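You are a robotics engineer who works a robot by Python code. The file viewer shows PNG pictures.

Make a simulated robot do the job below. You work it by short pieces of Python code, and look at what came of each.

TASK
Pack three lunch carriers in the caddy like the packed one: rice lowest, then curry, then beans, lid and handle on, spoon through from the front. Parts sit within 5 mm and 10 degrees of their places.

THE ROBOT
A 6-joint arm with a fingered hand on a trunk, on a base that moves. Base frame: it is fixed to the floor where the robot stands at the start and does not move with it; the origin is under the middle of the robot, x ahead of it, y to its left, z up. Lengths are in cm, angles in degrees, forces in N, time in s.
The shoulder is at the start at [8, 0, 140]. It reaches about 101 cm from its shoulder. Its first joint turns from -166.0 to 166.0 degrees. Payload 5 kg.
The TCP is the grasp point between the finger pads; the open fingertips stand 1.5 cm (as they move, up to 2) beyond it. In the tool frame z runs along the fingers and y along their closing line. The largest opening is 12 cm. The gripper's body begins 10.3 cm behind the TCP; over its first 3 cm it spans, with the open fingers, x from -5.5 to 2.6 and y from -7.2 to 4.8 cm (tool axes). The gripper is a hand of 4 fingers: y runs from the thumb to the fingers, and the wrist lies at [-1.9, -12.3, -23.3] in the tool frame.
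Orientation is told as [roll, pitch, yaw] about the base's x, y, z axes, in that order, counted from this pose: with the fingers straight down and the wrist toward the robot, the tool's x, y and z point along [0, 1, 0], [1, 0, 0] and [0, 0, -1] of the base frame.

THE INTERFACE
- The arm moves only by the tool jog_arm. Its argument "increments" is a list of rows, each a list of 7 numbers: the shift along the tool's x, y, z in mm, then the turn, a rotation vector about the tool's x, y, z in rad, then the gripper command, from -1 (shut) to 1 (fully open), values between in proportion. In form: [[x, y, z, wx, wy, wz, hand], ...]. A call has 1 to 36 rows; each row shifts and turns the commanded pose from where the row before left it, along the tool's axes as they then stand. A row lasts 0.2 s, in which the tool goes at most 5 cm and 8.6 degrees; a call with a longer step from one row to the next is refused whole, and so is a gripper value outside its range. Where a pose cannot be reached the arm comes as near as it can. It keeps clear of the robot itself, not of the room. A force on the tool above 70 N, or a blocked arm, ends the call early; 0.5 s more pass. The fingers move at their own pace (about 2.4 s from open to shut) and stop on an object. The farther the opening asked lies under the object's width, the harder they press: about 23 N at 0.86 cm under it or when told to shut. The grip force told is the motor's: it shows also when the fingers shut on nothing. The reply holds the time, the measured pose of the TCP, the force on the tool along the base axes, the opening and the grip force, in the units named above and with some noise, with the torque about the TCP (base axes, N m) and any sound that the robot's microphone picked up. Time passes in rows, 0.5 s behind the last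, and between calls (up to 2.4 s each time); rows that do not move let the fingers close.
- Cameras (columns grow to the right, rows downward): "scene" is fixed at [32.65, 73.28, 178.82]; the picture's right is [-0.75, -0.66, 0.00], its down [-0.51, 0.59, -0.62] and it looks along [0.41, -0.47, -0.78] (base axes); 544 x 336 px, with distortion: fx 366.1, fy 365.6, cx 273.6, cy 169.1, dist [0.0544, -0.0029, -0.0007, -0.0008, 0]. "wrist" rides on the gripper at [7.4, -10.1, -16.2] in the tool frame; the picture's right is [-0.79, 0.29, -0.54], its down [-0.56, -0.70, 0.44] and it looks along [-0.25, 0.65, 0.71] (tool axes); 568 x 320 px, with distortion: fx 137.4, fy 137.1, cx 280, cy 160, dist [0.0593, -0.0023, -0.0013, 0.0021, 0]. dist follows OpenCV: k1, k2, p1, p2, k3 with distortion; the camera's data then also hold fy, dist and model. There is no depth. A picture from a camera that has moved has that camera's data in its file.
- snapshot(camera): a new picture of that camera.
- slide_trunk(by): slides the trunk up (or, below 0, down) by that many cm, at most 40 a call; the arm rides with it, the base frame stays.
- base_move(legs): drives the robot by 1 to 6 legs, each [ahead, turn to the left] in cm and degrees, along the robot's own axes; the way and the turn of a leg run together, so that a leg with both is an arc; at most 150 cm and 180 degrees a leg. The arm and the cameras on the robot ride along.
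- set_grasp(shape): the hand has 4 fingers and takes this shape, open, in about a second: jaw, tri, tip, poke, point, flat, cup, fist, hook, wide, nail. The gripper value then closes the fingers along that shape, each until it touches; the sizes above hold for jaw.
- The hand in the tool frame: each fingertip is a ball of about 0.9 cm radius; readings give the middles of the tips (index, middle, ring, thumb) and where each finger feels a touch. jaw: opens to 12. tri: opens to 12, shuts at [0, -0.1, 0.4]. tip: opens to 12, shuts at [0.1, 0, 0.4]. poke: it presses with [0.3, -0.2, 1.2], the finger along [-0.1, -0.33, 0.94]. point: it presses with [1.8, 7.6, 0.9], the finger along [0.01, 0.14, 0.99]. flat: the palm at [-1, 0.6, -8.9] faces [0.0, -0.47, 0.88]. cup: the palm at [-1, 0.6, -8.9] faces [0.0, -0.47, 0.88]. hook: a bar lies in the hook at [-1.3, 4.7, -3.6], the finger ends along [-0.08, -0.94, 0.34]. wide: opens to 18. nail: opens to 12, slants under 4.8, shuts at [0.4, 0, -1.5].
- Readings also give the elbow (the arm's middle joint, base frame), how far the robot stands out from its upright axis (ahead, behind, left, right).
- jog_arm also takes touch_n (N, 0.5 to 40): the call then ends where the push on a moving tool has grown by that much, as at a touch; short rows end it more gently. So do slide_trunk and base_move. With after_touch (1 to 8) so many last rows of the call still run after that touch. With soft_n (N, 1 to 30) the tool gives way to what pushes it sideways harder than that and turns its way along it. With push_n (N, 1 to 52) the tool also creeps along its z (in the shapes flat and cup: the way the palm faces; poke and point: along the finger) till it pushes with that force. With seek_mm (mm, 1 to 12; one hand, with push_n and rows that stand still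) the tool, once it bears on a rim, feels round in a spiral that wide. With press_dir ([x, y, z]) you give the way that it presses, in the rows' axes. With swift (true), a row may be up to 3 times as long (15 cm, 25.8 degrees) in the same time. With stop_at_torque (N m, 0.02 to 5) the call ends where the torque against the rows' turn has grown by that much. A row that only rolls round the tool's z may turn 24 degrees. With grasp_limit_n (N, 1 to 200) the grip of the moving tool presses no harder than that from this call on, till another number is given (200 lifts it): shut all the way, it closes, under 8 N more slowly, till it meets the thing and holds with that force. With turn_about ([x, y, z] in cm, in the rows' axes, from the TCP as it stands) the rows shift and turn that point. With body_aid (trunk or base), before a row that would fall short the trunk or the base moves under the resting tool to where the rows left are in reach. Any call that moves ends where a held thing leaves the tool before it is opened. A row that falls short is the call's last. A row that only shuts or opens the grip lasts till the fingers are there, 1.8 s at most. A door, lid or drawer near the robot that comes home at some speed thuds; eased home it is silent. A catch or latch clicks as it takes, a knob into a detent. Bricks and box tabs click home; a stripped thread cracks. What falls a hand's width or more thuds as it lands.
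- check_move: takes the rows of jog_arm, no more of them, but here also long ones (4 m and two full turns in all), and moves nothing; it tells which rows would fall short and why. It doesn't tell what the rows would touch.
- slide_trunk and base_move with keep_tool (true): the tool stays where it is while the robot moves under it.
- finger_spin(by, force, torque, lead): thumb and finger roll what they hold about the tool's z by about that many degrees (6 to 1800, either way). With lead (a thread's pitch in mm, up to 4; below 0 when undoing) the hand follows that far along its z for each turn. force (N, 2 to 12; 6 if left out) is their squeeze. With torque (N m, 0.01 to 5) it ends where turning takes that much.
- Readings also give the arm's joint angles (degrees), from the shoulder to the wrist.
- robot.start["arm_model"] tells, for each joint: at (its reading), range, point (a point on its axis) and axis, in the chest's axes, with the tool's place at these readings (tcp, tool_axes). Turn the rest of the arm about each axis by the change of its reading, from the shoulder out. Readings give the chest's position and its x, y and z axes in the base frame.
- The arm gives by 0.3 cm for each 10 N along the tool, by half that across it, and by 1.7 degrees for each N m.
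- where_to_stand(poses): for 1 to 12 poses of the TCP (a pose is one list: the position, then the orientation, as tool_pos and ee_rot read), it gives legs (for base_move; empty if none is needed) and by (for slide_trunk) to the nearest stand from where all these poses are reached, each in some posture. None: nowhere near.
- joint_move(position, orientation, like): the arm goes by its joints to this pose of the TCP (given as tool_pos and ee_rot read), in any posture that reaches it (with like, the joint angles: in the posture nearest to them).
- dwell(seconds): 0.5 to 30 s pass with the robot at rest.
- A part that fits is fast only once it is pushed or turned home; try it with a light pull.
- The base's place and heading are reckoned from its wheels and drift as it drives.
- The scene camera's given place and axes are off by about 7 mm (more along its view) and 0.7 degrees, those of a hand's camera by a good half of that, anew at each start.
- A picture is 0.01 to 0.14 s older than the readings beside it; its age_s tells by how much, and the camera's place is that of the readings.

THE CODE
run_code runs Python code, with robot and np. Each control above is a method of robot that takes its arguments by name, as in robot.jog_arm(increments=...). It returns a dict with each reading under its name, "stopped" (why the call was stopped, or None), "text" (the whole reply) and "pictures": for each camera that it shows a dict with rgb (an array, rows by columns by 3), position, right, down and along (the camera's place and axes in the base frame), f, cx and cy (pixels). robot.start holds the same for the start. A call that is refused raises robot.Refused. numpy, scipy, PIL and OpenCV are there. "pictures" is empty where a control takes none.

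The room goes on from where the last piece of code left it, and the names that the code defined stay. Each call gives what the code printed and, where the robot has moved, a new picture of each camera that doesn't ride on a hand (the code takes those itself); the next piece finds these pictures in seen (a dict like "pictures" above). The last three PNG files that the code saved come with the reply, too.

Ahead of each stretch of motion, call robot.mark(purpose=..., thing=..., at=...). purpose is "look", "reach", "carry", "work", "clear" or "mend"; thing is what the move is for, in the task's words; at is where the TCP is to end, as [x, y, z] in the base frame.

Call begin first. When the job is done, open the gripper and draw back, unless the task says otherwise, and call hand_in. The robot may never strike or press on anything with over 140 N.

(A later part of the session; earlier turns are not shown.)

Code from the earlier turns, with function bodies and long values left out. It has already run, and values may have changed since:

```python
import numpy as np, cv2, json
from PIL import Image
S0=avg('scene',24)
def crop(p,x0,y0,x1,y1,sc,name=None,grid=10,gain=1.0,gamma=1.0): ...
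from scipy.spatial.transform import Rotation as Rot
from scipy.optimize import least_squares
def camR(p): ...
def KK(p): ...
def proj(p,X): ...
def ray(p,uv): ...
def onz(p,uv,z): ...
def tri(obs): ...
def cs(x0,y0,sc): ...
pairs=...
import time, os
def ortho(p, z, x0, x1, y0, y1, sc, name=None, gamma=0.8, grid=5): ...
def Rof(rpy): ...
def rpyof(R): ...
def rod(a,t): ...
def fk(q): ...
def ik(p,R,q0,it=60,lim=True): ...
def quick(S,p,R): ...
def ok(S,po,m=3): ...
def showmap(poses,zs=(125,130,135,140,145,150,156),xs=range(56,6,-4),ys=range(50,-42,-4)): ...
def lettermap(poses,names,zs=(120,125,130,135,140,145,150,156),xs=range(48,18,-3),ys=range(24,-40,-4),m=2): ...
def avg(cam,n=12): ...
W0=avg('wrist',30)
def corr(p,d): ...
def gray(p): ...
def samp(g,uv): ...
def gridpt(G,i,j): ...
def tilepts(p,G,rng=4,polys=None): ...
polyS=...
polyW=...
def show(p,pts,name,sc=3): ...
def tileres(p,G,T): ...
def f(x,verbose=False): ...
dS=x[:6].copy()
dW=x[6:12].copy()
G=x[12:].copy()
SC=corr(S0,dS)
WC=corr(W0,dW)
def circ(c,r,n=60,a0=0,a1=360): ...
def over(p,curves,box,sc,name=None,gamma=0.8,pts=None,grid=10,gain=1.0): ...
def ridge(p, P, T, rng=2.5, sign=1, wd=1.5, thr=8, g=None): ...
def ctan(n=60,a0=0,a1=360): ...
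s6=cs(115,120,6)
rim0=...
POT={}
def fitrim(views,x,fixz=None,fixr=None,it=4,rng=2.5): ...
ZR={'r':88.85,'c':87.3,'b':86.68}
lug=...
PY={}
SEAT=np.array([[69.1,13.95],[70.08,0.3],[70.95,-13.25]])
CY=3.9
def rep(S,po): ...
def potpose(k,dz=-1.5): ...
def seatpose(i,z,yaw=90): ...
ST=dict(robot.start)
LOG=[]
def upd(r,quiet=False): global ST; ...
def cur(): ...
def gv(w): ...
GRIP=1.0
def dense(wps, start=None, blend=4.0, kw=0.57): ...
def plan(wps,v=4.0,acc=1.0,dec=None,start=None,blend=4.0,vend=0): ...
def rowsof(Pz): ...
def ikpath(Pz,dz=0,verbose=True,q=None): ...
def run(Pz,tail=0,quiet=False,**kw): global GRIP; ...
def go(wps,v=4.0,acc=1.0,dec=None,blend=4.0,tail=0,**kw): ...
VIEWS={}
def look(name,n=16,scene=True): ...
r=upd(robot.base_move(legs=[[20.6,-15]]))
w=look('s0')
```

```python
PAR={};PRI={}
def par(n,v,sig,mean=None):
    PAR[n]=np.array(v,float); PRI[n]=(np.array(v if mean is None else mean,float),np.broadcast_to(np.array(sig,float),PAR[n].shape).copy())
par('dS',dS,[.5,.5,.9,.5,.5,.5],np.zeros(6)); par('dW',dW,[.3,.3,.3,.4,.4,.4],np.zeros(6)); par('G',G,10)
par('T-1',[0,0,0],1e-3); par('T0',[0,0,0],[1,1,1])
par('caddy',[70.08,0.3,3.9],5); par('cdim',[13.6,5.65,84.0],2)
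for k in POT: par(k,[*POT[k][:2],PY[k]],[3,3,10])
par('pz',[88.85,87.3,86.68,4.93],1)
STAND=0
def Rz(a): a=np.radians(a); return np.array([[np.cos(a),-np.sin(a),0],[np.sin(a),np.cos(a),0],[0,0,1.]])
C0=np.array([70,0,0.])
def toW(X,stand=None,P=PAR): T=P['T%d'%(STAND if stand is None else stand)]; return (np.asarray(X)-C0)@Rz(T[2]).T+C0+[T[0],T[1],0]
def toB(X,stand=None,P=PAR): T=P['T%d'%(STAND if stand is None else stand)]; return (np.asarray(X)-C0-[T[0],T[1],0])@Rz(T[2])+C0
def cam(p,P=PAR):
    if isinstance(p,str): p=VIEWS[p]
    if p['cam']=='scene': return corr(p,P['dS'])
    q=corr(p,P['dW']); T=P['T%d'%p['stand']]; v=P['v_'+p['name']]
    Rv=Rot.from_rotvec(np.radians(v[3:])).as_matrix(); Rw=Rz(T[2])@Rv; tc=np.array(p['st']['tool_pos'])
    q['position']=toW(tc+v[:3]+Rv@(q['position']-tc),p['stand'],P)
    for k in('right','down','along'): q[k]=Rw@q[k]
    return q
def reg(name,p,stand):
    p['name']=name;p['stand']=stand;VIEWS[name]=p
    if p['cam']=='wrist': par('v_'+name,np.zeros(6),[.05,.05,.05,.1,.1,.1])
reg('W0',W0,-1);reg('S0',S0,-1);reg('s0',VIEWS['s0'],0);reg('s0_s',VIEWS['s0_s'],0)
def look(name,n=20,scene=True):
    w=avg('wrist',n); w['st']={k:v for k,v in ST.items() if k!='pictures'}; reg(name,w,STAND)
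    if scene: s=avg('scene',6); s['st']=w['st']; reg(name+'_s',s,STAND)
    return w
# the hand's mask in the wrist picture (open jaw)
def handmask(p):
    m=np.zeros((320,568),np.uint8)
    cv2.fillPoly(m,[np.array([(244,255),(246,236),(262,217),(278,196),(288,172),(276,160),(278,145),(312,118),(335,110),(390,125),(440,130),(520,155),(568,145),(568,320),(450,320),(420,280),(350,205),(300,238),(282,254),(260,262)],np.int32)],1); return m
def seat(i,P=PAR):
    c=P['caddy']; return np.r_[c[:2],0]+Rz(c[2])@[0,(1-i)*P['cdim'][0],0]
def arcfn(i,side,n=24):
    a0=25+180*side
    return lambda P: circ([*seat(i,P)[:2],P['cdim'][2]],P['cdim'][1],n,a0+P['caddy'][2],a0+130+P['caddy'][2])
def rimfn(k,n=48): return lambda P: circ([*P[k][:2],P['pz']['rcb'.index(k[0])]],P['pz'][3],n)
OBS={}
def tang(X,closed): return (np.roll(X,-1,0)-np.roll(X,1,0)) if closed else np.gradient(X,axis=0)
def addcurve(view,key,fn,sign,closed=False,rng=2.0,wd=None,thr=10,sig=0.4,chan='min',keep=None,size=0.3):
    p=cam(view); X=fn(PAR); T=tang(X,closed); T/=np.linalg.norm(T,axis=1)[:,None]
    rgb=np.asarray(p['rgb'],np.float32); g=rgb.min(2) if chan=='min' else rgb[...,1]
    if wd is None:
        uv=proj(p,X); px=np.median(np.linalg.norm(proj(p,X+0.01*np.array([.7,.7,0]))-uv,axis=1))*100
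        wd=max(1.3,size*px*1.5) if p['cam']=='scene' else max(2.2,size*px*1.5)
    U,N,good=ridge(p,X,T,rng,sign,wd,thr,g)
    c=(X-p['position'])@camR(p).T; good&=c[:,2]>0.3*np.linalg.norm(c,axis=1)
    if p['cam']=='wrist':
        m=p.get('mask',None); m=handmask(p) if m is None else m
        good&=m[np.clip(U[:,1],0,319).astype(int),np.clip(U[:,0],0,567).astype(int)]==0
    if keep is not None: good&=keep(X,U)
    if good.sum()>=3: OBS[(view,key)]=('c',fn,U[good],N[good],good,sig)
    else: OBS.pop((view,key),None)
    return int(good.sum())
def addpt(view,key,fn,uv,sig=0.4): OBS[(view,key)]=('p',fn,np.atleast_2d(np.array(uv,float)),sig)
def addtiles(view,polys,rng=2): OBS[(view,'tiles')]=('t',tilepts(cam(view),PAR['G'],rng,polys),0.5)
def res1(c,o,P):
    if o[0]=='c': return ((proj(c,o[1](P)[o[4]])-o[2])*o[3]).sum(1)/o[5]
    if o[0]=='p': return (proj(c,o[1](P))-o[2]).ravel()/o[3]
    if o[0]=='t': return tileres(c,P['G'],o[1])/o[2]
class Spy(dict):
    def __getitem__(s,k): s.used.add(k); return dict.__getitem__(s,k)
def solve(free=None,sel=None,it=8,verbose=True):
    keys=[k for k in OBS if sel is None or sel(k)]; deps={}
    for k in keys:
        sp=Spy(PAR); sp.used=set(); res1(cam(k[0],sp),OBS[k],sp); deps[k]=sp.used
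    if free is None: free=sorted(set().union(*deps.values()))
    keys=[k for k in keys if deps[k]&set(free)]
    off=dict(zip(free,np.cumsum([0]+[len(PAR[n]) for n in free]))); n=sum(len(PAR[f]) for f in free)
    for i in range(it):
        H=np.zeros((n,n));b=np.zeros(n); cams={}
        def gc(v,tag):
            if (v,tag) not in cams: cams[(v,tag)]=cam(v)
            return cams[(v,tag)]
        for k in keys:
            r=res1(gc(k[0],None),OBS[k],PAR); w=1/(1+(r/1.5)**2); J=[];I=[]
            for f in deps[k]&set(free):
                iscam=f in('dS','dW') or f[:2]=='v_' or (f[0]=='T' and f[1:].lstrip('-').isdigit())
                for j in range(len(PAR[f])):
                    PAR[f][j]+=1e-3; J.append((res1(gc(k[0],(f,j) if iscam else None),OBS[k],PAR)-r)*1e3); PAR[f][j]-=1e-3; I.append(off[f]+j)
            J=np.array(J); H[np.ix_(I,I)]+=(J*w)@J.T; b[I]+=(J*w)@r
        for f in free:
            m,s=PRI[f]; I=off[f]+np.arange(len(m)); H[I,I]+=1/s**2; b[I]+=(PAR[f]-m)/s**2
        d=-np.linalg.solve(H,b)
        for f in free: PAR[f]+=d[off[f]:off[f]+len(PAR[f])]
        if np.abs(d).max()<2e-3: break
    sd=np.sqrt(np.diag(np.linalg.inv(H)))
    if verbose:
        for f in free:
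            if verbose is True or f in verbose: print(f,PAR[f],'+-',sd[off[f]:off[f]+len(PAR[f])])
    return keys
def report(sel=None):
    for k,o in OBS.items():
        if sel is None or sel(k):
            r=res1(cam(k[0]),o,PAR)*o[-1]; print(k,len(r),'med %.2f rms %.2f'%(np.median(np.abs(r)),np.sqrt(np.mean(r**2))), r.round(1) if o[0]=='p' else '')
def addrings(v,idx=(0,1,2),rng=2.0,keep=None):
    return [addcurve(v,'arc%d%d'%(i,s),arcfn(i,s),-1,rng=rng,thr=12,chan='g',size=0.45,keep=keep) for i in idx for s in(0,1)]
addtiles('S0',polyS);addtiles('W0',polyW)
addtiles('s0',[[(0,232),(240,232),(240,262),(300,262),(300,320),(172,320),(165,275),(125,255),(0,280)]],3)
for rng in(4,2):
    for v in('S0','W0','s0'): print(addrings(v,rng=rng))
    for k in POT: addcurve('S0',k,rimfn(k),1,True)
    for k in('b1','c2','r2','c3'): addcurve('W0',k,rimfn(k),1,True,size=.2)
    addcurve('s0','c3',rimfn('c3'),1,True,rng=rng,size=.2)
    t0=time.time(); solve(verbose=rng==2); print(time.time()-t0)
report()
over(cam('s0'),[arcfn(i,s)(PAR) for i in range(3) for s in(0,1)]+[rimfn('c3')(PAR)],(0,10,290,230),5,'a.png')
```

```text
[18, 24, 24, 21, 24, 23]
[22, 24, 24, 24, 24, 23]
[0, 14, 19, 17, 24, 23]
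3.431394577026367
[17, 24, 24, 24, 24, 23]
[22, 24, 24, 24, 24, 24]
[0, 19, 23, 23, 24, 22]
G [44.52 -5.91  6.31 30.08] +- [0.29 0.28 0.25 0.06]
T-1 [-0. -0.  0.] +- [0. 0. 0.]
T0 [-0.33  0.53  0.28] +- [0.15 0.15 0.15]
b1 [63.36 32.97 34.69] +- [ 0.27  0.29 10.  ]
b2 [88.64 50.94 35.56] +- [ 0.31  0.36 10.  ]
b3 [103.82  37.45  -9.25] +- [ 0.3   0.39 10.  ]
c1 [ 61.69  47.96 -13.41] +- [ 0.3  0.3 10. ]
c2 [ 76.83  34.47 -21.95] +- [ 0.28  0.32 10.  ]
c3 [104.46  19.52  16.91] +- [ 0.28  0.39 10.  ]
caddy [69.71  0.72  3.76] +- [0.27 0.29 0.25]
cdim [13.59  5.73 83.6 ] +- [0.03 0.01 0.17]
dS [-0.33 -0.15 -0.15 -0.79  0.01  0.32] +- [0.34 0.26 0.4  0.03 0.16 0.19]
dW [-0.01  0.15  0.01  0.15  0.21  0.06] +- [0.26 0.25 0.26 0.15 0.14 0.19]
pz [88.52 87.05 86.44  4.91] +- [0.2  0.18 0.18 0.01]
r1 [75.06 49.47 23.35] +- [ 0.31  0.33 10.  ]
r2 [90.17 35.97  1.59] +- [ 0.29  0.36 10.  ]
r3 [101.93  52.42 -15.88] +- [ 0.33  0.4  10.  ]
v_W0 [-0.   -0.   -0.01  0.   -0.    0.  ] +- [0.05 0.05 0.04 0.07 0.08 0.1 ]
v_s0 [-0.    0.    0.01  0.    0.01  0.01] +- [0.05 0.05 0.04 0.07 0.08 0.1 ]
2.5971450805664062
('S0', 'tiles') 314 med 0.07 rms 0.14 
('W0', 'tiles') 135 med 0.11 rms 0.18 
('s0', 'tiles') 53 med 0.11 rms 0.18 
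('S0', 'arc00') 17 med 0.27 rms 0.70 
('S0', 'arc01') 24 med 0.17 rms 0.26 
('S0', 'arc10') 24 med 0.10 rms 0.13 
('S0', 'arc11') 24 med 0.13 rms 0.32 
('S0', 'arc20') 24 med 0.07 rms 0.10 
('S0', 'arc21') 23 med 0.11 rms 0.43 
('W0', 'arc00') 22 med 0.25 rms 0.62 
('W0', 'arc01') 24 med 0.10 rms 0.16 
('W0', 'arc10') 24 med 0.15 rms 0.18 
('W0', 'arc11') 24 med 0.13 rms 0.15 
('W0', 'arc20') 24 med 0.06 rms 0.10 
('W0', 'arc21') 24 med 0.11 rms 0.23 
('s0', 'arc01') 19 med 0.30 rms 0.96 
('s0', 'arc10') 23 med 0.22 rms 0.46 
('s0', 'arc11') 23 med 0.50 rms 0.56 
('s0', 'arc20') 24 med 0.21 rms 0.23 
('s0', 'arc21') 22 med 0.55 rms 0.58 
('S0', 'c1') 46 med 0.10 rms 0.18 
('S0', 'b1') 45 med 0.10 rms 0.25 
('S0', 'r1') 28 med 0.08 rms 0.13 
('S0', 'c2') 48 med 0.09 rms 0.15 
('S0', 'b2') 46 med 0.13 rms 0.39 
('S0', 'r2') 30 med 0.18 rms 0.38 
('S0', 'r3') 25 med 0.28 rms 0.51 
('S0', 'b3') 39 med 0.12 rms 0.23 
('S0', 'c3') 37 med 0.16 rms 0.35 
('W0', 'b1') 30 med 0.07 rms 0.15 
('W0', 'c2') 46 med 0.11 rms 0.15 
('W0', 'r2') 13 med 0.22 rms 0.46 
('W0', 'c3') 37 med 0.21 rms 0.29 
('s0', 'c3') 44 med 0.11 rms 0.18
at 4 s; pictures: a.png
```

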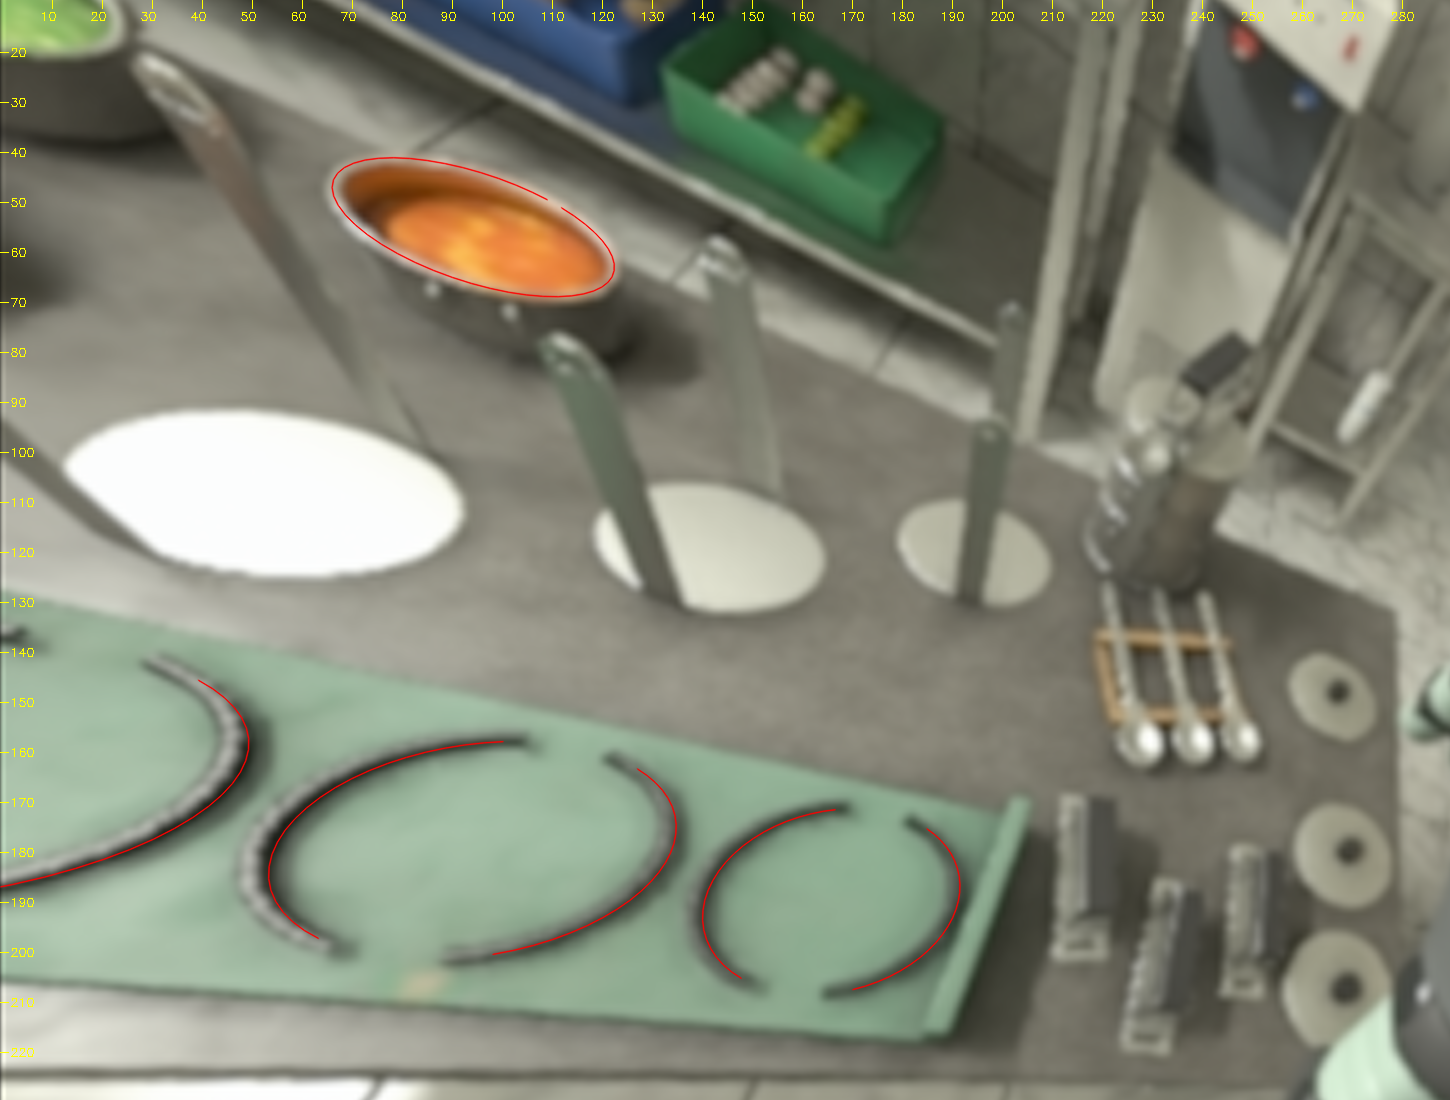

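```python
def chanof(p,chan):
    rgb=np.asarray(p['rgb'],np.float32)
    return {'min':lambda:rgb.min(2),'g':lambda:rgb[...,1],'gr':lambda:3*(rgb[...,1]-rgb[...,0]),'mean':lambda:rgb.mean(2),'r':lambda:rgb[...,0]}[chan]()
def addcurve(view,key,fn,sign,closed=False,rng=2.0,wd=None,thr=10,sig=0.4,chan='min',keep=None,size=0.3,nomask=False):
    p=cam(view); X=fn(PAR); T=tang(X,closed); T/=np.linalg.norm(T,axis=1)[:,None]; g=chanof(p,chan)
    if wd is None:
        uv=proj(p,X); px=np.median(np.linalg.norm(proj(p,X+0.01*p['down'])-uv,axis=1))*100
        wd=max(1.3,size*px*1.5) if p['cam']=='scene' else max(2.2,size*px*1.5)
        if sign==0: wd=0.7 if p['cam']=='scene' else 1.0
    U,N,good=ridge(p,X,T,rng,sign,wd,thr,g)
    c=(X-p['position'])@camR(p).T; good&=c[:,2]>0.3*np.linalg.norm(c,axis=1)
    if p['cam']=='wrist' and not nomask:
        m=p.get('mask',None); m=handmask(p) if m is None else m
        good&=m[np.clip(U[:,1],0,319).astype(int),np.clip(U[:,0],0,567).astype(int)]==0
    if keep is not None: good&=keep(X,U)
    if good.sum()>=3: OBS[(view,key)]=('c',fn,U[good],N[good],good,sig)
    else: OBS.pop((view,key),None)
    return int(good.sum())
def addrings(v,idx=(0,1,2),rng=2.0,keep=None):
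    return [addcurve(v,'arc%d%d'%(i,s),arcfn(i,s),-1,rng=rng,thr=12,chan='gr',size=0.5,keep=keep,sig=0.4 if VIEWS[v]['cam']=='scene' else 0.6) for i in idx for s in(0,1)]
par('f0',[85.1,17.2,-11.8],[2,2,10]);par('f1',[91.7,3.6,0.5],[2,2,10]);par('f2',[100.7,-8.6,12.8],[2,2,10])
par('fdim',[5.1,5.35,1.0,19.4],[.3,.3,.3,.5]); par('zt',[82.3],1)   # disc radius, strap radius, half width, top over the disc's top; disc top on the table
def fr(n,L,P):
    f=P[n]; z=P['zt'][0] if n[0]=='f' else P['zs'][0]
    L=np.atleast_2d(L); 
    if len(f)>3: L=L@Rot.from_euler('xy',f[3:5],degrees=True).as_matrix().T
    return L@Rz(f[2]).T+[f[0],f[1],z]
def discfn(n): return lambda P: fr(n,circ([0,0,-0.05],P['fdim'][0],40),P)
def edgefn(n,s,e,z0=1,z1=17): return lambda P: fr(n,np.c_[np.full(16,s*P['fdim'][1]),np.full(16,e*P['fdim'][2]),np.linspace(z0,z1,16)],P)
def topfn(n,s): return lambda P: fr(n,[s*P['fdim'][1],0,P['fdim'][3]],P)
def framecurves(n): return [discfn(n)(PAR)]+[edgefn(n,s,e,0,18)(PAR) for s in(-1,1) for e in(-1,1)]+[(topfn(n,s)(PAR),1) for s in(-1,1)]
for v in('S0','W0','s0'): addrings(v)
w5=cs(0,10,5)
for (n,s,a,b,c_) in[('f0',-1,'t1n',0,None),('f0',1,'t1f',0,w5(143,57)),('f1',-1,'t2n',0,w5(555,333)),('f1',1,'t2f',0,w5(718,238)),('f2',-1,'t3n',0,w5(991,417))]:
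    addpt('S0',n+'top%d'%s,topfn(n,s),pairs[a][0],0.5); addpt('W0',n+'top%d'%s,topfn(n,s),pairs[a][1],0.7)
    if c_: addpt('s0',n+'top%d'%s,topfn(n,s),c_,0.8)
addpt('s0','f2top1',topfn('f2',1),w5(1011,303),0.7)
for it in range(2):
    for v in('S0','W0','s0'):
        for n in('f0','f1','f2'):
            addcurve(v,n+'disc',discfn(n),0,True,thr=10,chan='mean',sig=0.8 if (v,n)==('s0','f0') else 0.4)
            if it: 
                for e in(-1,1): addcurve(v,n+'e-1%d'%e,edgefn(n,-1,e),0,rng=1.2,thr=8,chan='r',sig=0.6)
    solve(verbose=it==1)
report(lambda k:k[1][0] in'fa')
cv=sum([framecurves(n) for n in('f0','f1','f2')],[])+[arcfn(i,s)(PAR) for i in range(3) for s in(0,1)]
over(cam('s0'),cv,(0,10,290,230),5,'a.png');over(cam('S0'),cv,(235,60,400,225),7,'b.png');over(cam('W0'),cv,(140,0,330,180),7,'c.png')
```

```text
G [44.45 -5.88  6.3  30.07] +- [0.28 0.27 0.24 0.05]
T-1 [-0. -0.  0.] +- [0. 0. 0.]
T0 [-0.33  0.3   0.42] +- [0.15 0.14 0.15]
b1 [63.32 32.96 34.69] +- [ 0.27  0.28 10.  ]
b2 [88.58 50.92 35.56] +- [ 0.3   0.34 10.  ]
b3 [103.76  37.43  -9.25] +- [ 0.29  0.38 10.  ]
c1 [ 61.65  47.95 -13.41] +- [ 0.29  0.29 10.  ]
c2 [ 76.78  34.45 -21.95] +- [ 0.27  0.3  10.  ]
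c3 [104.39  19.5   16.91] +- [ 0.27  0.37 10.  ]
caddy [69.59  0.76  3.7 ] +- [0.26 0.28 0.25]
cdim [13.56  5.69 83.82] +- [0.03 0.02 0.17]
dS [-0.3  -0.12 -0.11 -0.78  0.    0.31] +- [0.33 0.26 0.39 0.03 0.15 0.19]
dW [-0.02  0.13  0.03  0.22  0.28  0.06] +- [0.25 0.24 0.25 0.15 0.13 0.19]
f0 [ 85.15  17.11 -11.04] +- [0.26 0.32 0.42]
f1 [91.75  3.52  1.03] +- [0.27 0.33 0.4 ]
f2 [100.63  -8.68  13.9 ] +- [0.29 0.35 0.46]
fdim [ 5.25  5.37  1.   19.17] +- [0.02 0.03 0.01 0.07]
pz [88.47 87.   86.41  4.91] +- [0.2  0.17 0.17 0.01]
r1 [75.02 49.46 23.35] +- [ 0.3   0.31 10.  ]
r2 [90.12 35.95  1.59] +- [ 0.29  0.34 10.  ]
r3 [101.88  52.4  -15.88] +- [ 0.33  0.38 10.  ]
v_W0 [-0.   -0.   -0.02 -0.04 -0.06 -0.  ] +- [0.05 0.05 0.04 0.07 0.08 0.1 ]
v_s0 [-0.    0.    0.02  0.07  0.06  0.01] +- [0.05 0.05 0.04 0.07 0.08 0.1 ]
zt [82.39] +- [0.17]
('S0', 'arc00') 16 med 0.07 rms 0.38 
('S0', 'arc01') 24 med 0.03 rms 0.04 
('S0', 'arc10') 24 med 0.03 rms 0.04 
('S0', 'arc11') 24 med 0.07 rms 0.09 
('S0', 'arc20') 24 med 0.04 rms 0.06 
('S0', 'arc21') 24 med 0.09 rms 0.13 
('W0', 'arc00') 10 med 0.13 rms 0.23 
('W0', 'arc01') 24 med 0.06 rms 0.11 
('W0', 'arc10') 24 med 0.06 rms 0.10 
('W0', 'arc11') 24 med 0.11 rms 0.18 
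('W0', 'arc20') 24 med 0.09 rms 0.13 
('W0', 'arc21') 24 med 0.10 rms 0.22 
('s0', 'arc01') 7 med 0.11 rms 0.34 
('s0', 'arc10') 15 med 0.17 rms 0.32 
('s0', 'arc11') 24 med 0.12 rms 0.14 
('s0', 'arc20') 24 med 0.09 rms 0.16 
('s0', 'arc21') 24 med 0.18 rms 0.30 
('S0', 'f0top-1') 2 med 0.21 rms 0.24 [-0.1 -0.3]
('W0', 'f0top-1') 2 med 1.01 rms 1.01 [1. 1.]
('S0', 'f0top1') 2 med 0.29 rms 0.39 [-0.5 -0. ]
('W0', 'f0top1') 2 med 0.43 rms 0.44 [0.5 0.3]
('s0', 'f0top1') 2 med 0.40 rms 0.44 [-0.2 -0.6]
('S0', 'f1top-1') 2 med 0.28 rms 0.32 [ 0.4 -0.1]
('W0', 'f1top-1') 2 med 1.31 rms 1.36 [1.7 0.9]
('s0', 'f1top-1') 2 med 1.58 rms 1.59 [1.8 1.4]
('S0', 'f1top1') 2 med 0.18 rms 0.18 [ 0.2 -0.2]
('W0', 'f1top1') 2 med 0.80 rms 0.82 [1.  0.6]
('s0', 'f1top1') 2 med 0.43 rms 0.57 [-0.8 -0. ]
('S0', 'f2top-1') 2 med 0.29 rms 0.34 [ 0.5 -0.1]
('W0', 'f2top-1') 2 med 0.80 rms 1.03 [ 1.5 -0.1]
('s0', 'f2top-1') 2 med 0.63 rms 0.64 [ 0.8 -0.5]
('s0', 'f2top1') 2 med 0.49 rms 0.49 [0.5 0.5]
('S0', 'f0disc') 37 med 0.13 rms 0.40 
('S0', 'f1disc') 35 med 0.17 rms 0.39 
('S0', 'f2disc') 37 med 0.26 rms 0.54 
('W0', 'f0disc') 34 med 0.08 rms 0.39 
('W0', 'f1disc') 36 med 0.08 rms 0.37 
('W0', 'f2disc') 37 med 0.26 rms 0.43 
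('s0', 'f0disc') 37 med 0.24 rms 0.52 
('s0', 'f1disc') 36 med 0.14 rms 0.32 
('s0', 'f2disc') 38 med 0.15 rms 0.43 
('S0', 'f0e-1-1') 16 med 0.22 rms 0.30 
('S0', 'f0e-11') 15 med 0.10 rms 0.14 
('S0', 'f1e-1-1') 14 med 0.18 rms 0.43 
('S0', 'f1e-11') 15 med 0.16 rms 0.31 
('S0', 'f2e-1-1') 14 med 0.23 rms 0.28 
('S0', 'f2e-11') 13 med 0.70 rms 0.75 
('W0', 'f0e-1-1') 14 med 0.23 rms 0.32 
('W0', 'f0e-11') 14 med 0.21 rms 0.24 
('W0', 'f1e-1-1') 10 med 0.22 rms 0.25 
('W0', 'f1e-11') 16 med 0.07 rms 0.34 
('W0', 'f2e-1-1') 16 med 0.15 rms 0.18 
('W0', 'f2e-11') 16 med 0.32 rms 0.38 
('s0', 'f0e-1-1') 4 med 0.40 rms 0.38 
('s0', 'f0e-11') 3 med 0.32 rms 0.31 
('s0', 'f1e-1-1') 11 med 0.06 rms 0.10 
('s0', 'f1e-11') 16 med 0.10 rms 0.25 
('s0', 'f2e-1-1') 16 med 0.28 rms 0.28 
('s0', 'f2e-11') 16 med 0.10 rms 0.15
at 4 s; pictures: a.png, b.png, c.png
```

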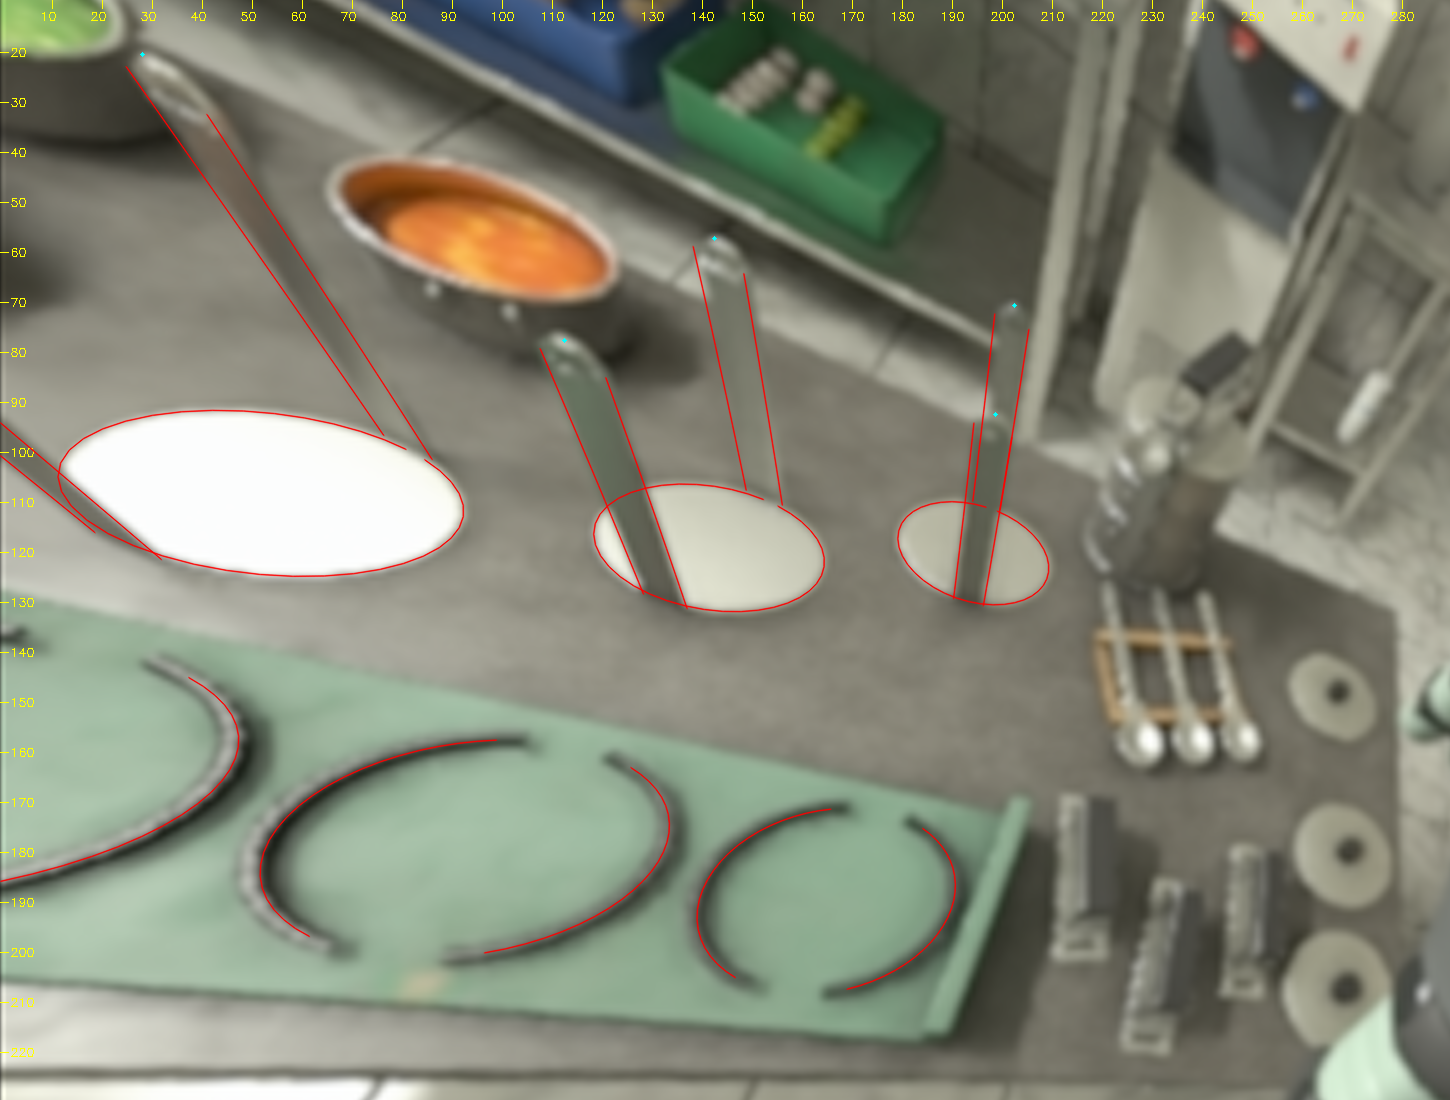

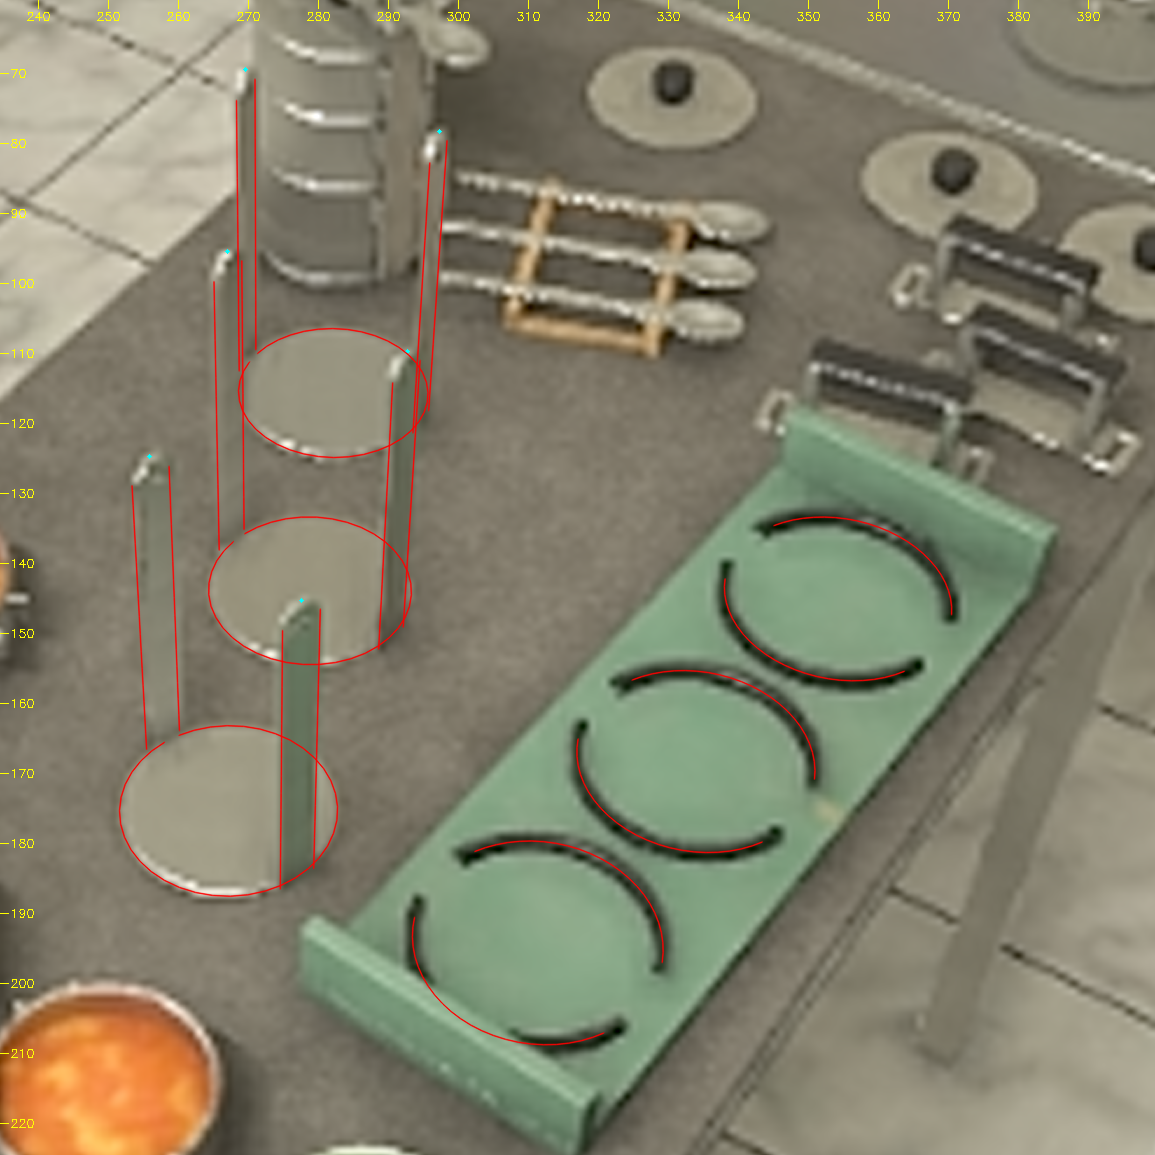

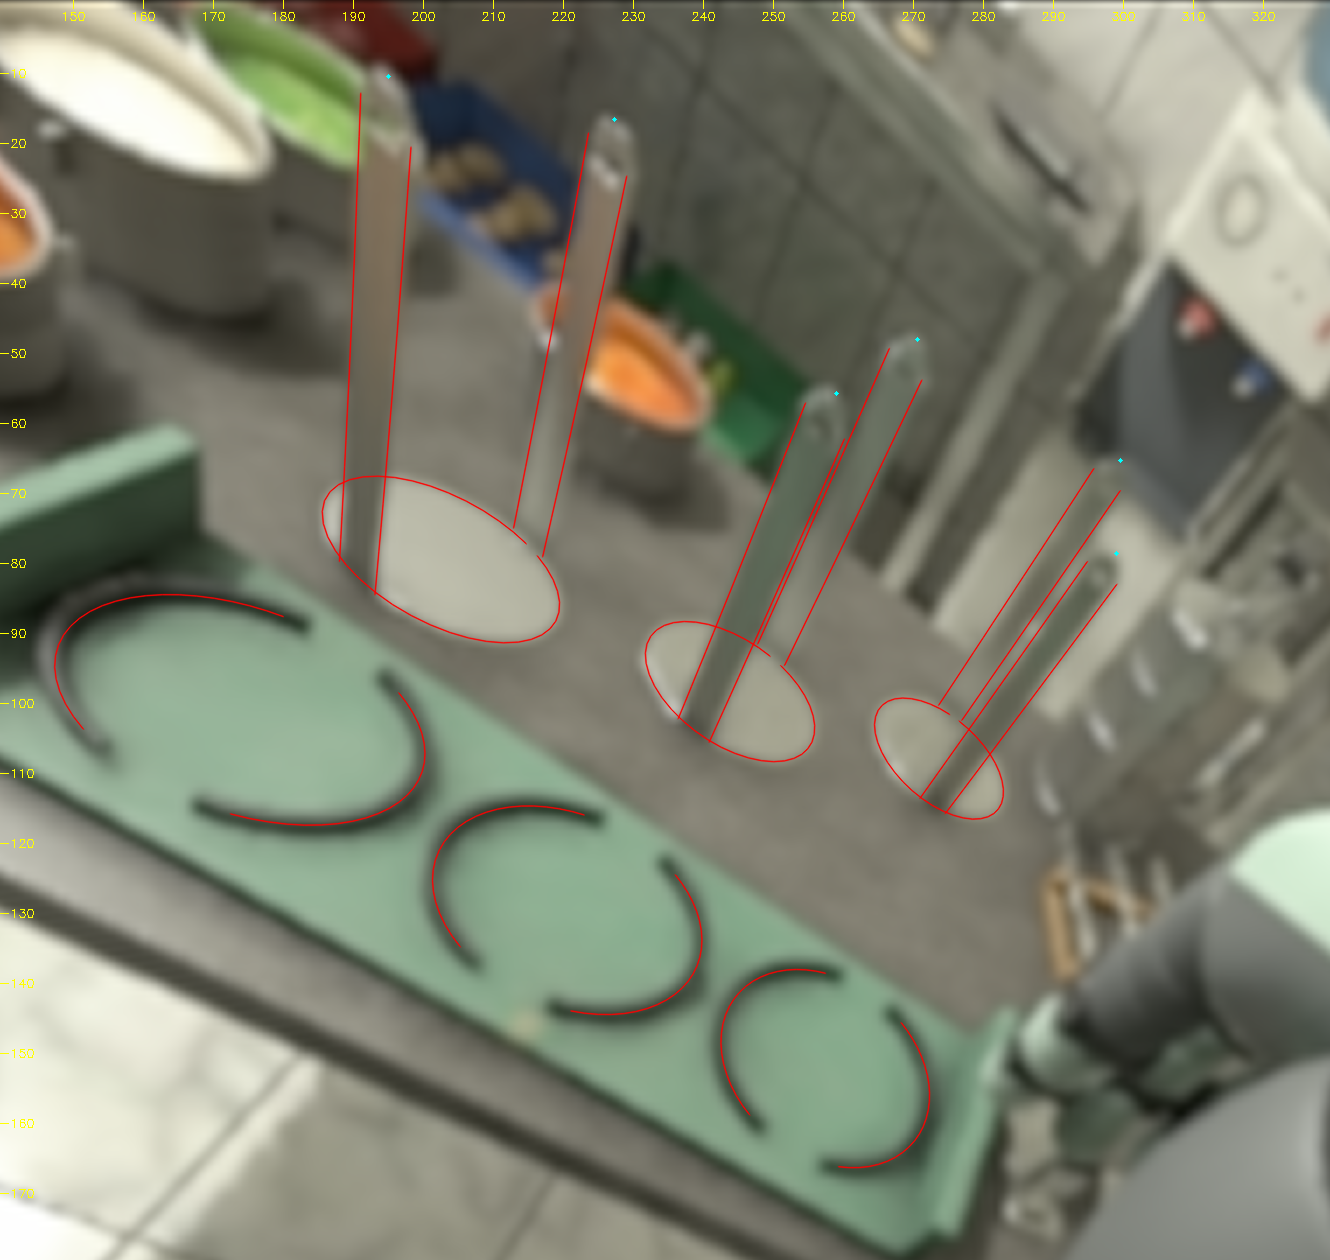

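```python
def plane(p,O,U,V,u0,u1,v0,v1,sc,name=None,gamma=0.8,grid=2,marks=(),gain=1.0):
    H=int((v1-v0)*sc);Wd=int((u1-u0)*sc)
    us=u0+(np.arange(Wd)+.5)/sc; vs=v0+(np.arange(H)+.5)/sc
    Vv,Uu=np.meshgrid(vs,us,indexing='ij'); P=np.array(O)+Uu.reshape(-1,1)*np.array(U)+Vv.reshape(-1,1)*np.array(V)
    uv=proj(p,P).astype(np.float32)
    o=cv2.remap(np.asarray(p['rgb'],np.float32),uv[:,0].reshape(H,Wd),uv[:,1].reshape(H,Wd),cv2.INTER_CUBIC)
    o=(np.clip(o*gain/255,0,1)**gamma*255).astype(np.uint8).copy()
    if grid:
        for v in np.arange(np.ceil(v0/grid)*grid,v1,grid):
            r=int((v-v0)*sc); cv2.putText(o,'%g'%v,(2,r+4),0,0.4,(255,255,0),1)
            for u in np.arange(np.ceil(u0/grid)*grid,u1,grid): cv2.circle(o,(int((u-u0)*sc),r),1,(0,255,255),-1)
        for u in np.arange(np.ceil(u0/grid)*grid,u1,grid): cv2.putText(o,'%g'%u,(int((u-u0)*sc)-8,12),0,0.4,(255,255,0),1)
    for u,v,r in marks: cv2.circle(o,(int((u-u0)*sc),int((v-v0)*sc)),max(1,int(r*sc)),(255,0,0),1,cv2.LINE_AA)
    if name: Image.fromarray(o).save(name)
    return o
def toolpose(st,stand): 
    return toW(st['tool_pos'],stand),Rz(PAR['T%d'%stand][2])@Rof(st['ee_rot'])
tp,Rt=toolpose(S0['st'],-1)
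mk=[(6.81,.4,.9),(-6.88,.29,.9)]
a=plane(cam('S0'),tp+0.4*Rt[:,0],Rt[:,1],Rt[:,2],-16,12,-26,4,30,marks=mk)
tp,Rt=toolpose(VIEWS['s0']['st'],0)
b=plane(cam('s0_s'),tp+0.4*Rt[:,0],Rt[:,1],Rt[:,2],-16,12,-26,4,30,marks=mk)
Image.fromarray(np.hstack([a,b])).save('a.png')
plane(cam('s0'),tp+0.4*Rt[:,0],Rt[:,1],Rt[:,2],-14,12,-20,4,35,'b.png',marks=mk);
```

```text
at 4 s; pictures: a.png, b.png
```

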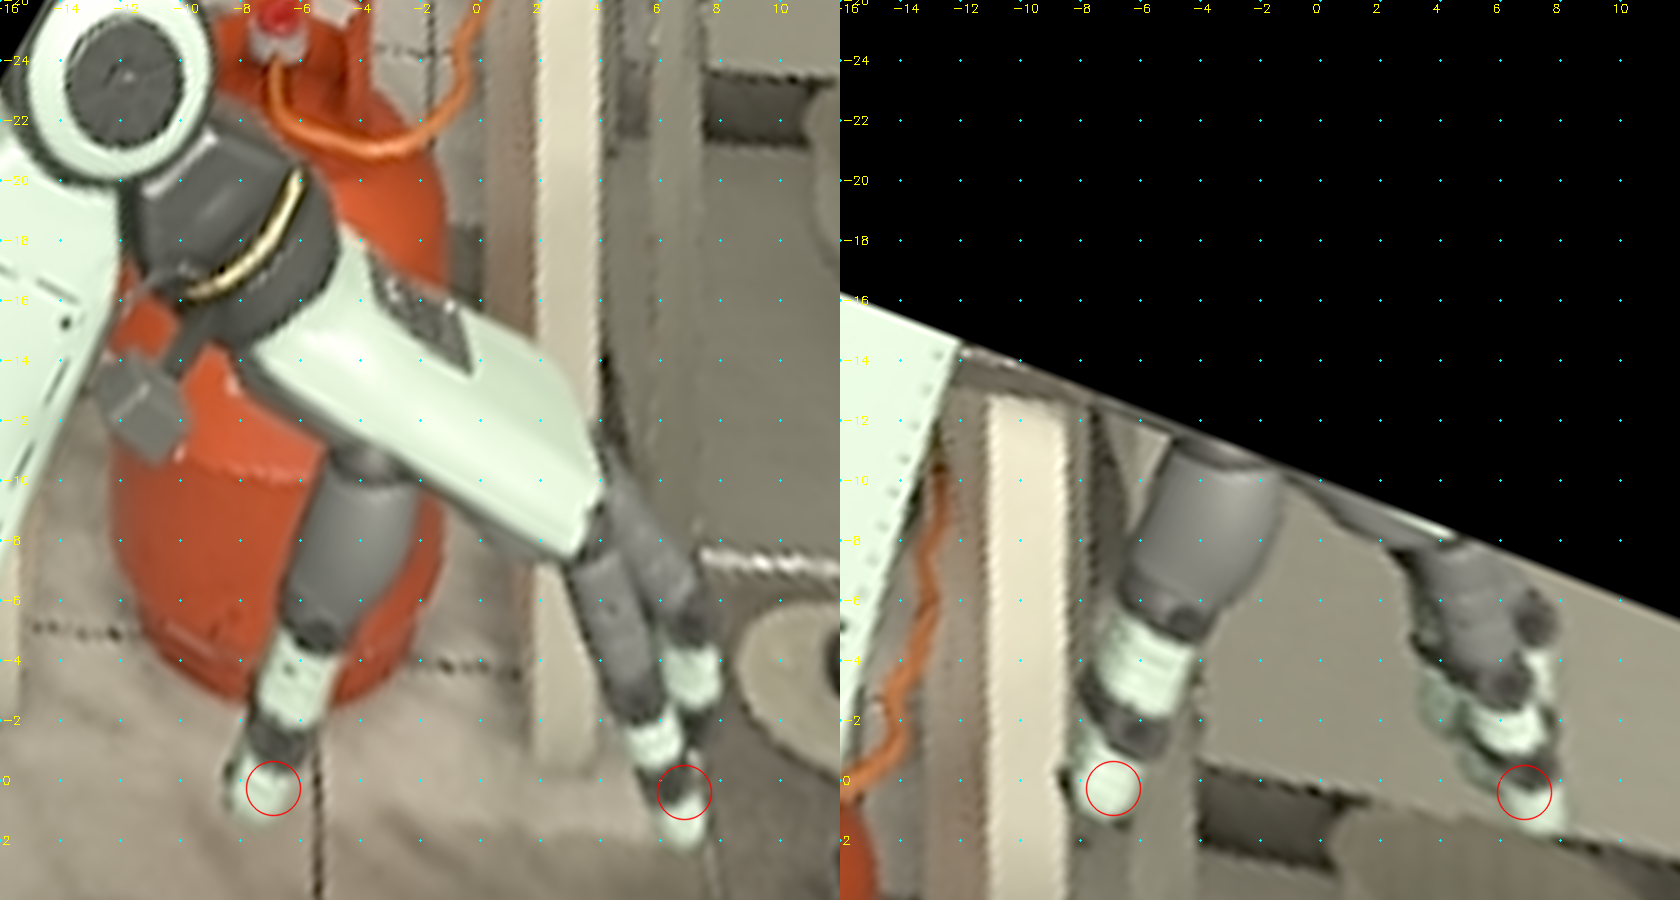

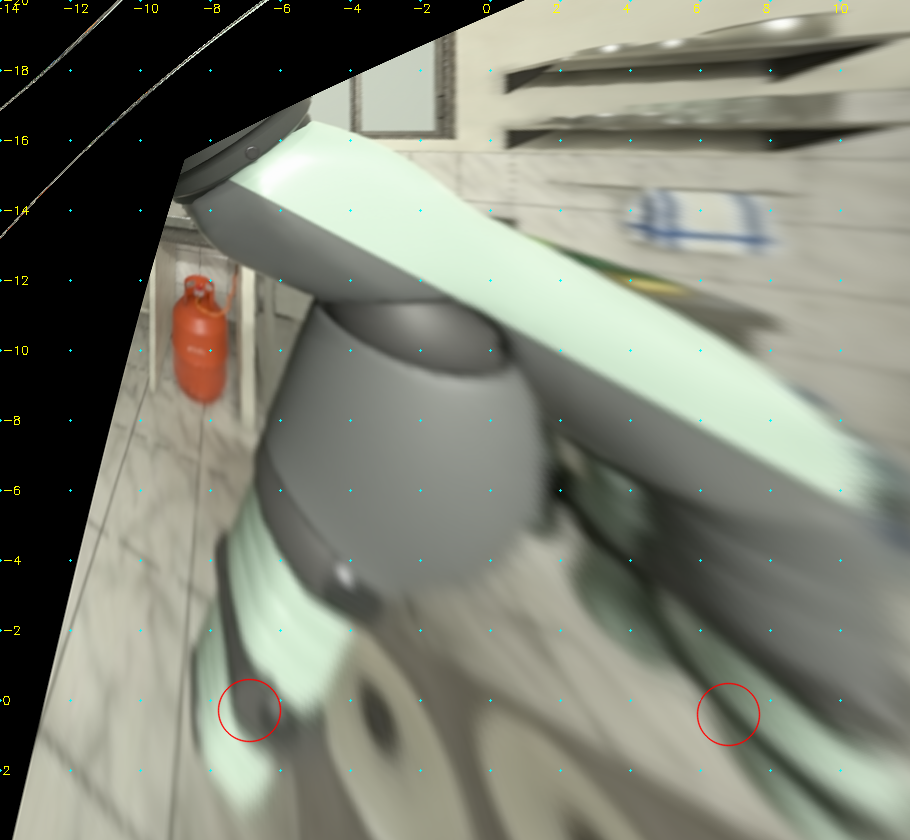

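```python
WMAX=18.0
def gv(w): return float(np.clip(2*w/WMAX-1,-1,1))
def BW(X,yaw,roll=0,pitch=0):   # world target -> reported frame
    return toB(X),Rz(yaw-PAR['T%d'%STAND][2])@Rof([roll,pitch,0])
def framegrasp(f,z,dx=0.25):
    return BW(np.r_[f[:2],z]+Rz(f[2])@[0,dx,0],f[2])
robot.mark(purpose='reach',thing='first carrier frame',at=[85.5,17.0,100.2])
r=upd(robot.set_grasp(shape='wide')); GRIP=1.0; print(r['fingertips'])
p,R=framegrasp(PAR['f0'],106)
r=go([(p+[-2,-6,7],R,gv(14),8),(p,R,gv(14))],v=4.5)
print(r['fingertips'],p,rpyof(R))
look('f0pre')
cv=sum([framecurves(n) for n in('f0','f1','f2')],[])+[arcfn(i,s)(PAR) for i in range(3) for s in(0,1)]
crop(cam('f0pre'),0,0,568,320,3,'a.png',grid=20); over(cam('f0pre'),cv,(180,110,360,290),6,'b.png'); over(cam('f0pre_s'),cv,(220,50,360,200),7,'c.png')
```

```text
t 5.3 pos [63.96, -30.55, 120.96] rot [0.0, -0.1, -15.2] F [-0.2, 0.1, 0.7] M [0.01, -0.01, 0.01] w 17.81 0.2 q [31.5, 13.5, 0.0, 136.0, 20.4, -115.2, -17.0] chest [20.58, -2.43, 155.51]  
[[0.83, 9.64, -1.83], [-1.4, 9.54, -1.6], [-3.59, 9.75, -2.03], [-0.02, -9.99, -1.8]]
rows 17 ikerr 0.20 qmin [ -41.    8.    0.   95.  -22. -115.  -17.] qmax [ 32.  20.   0. 138.  20. -84.  34.] dq 8.0 elbow zmin [ 37.  -6. 116.]
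t 9.2 pos [85.91, 16.95, 106.11] rot [0.0, -0.4, -11.8] F [0.0, -0.2, -0.4] M [0.01, 0.04, 0.01] w 14.02 0.0 q [-41.3, 20.2, 0.0, 94.4, -22.0, -84.2, 34.1] chest [20.62, -2.42, 155.51]  
    {"joints allow a turn about the tool's z of": [80.0, -150.0]}
[[0.8, 7.9, -0.23], [-1.33, 7.89, -0.14], [-3.55, 8.02, -0.62], [0.05, -7.97, -0.26]] [ 85.65  16.94 106.  ] [  0.     0.   -11.46]
at 9 s; pictures: scene, a.png, b.png, c.png
```

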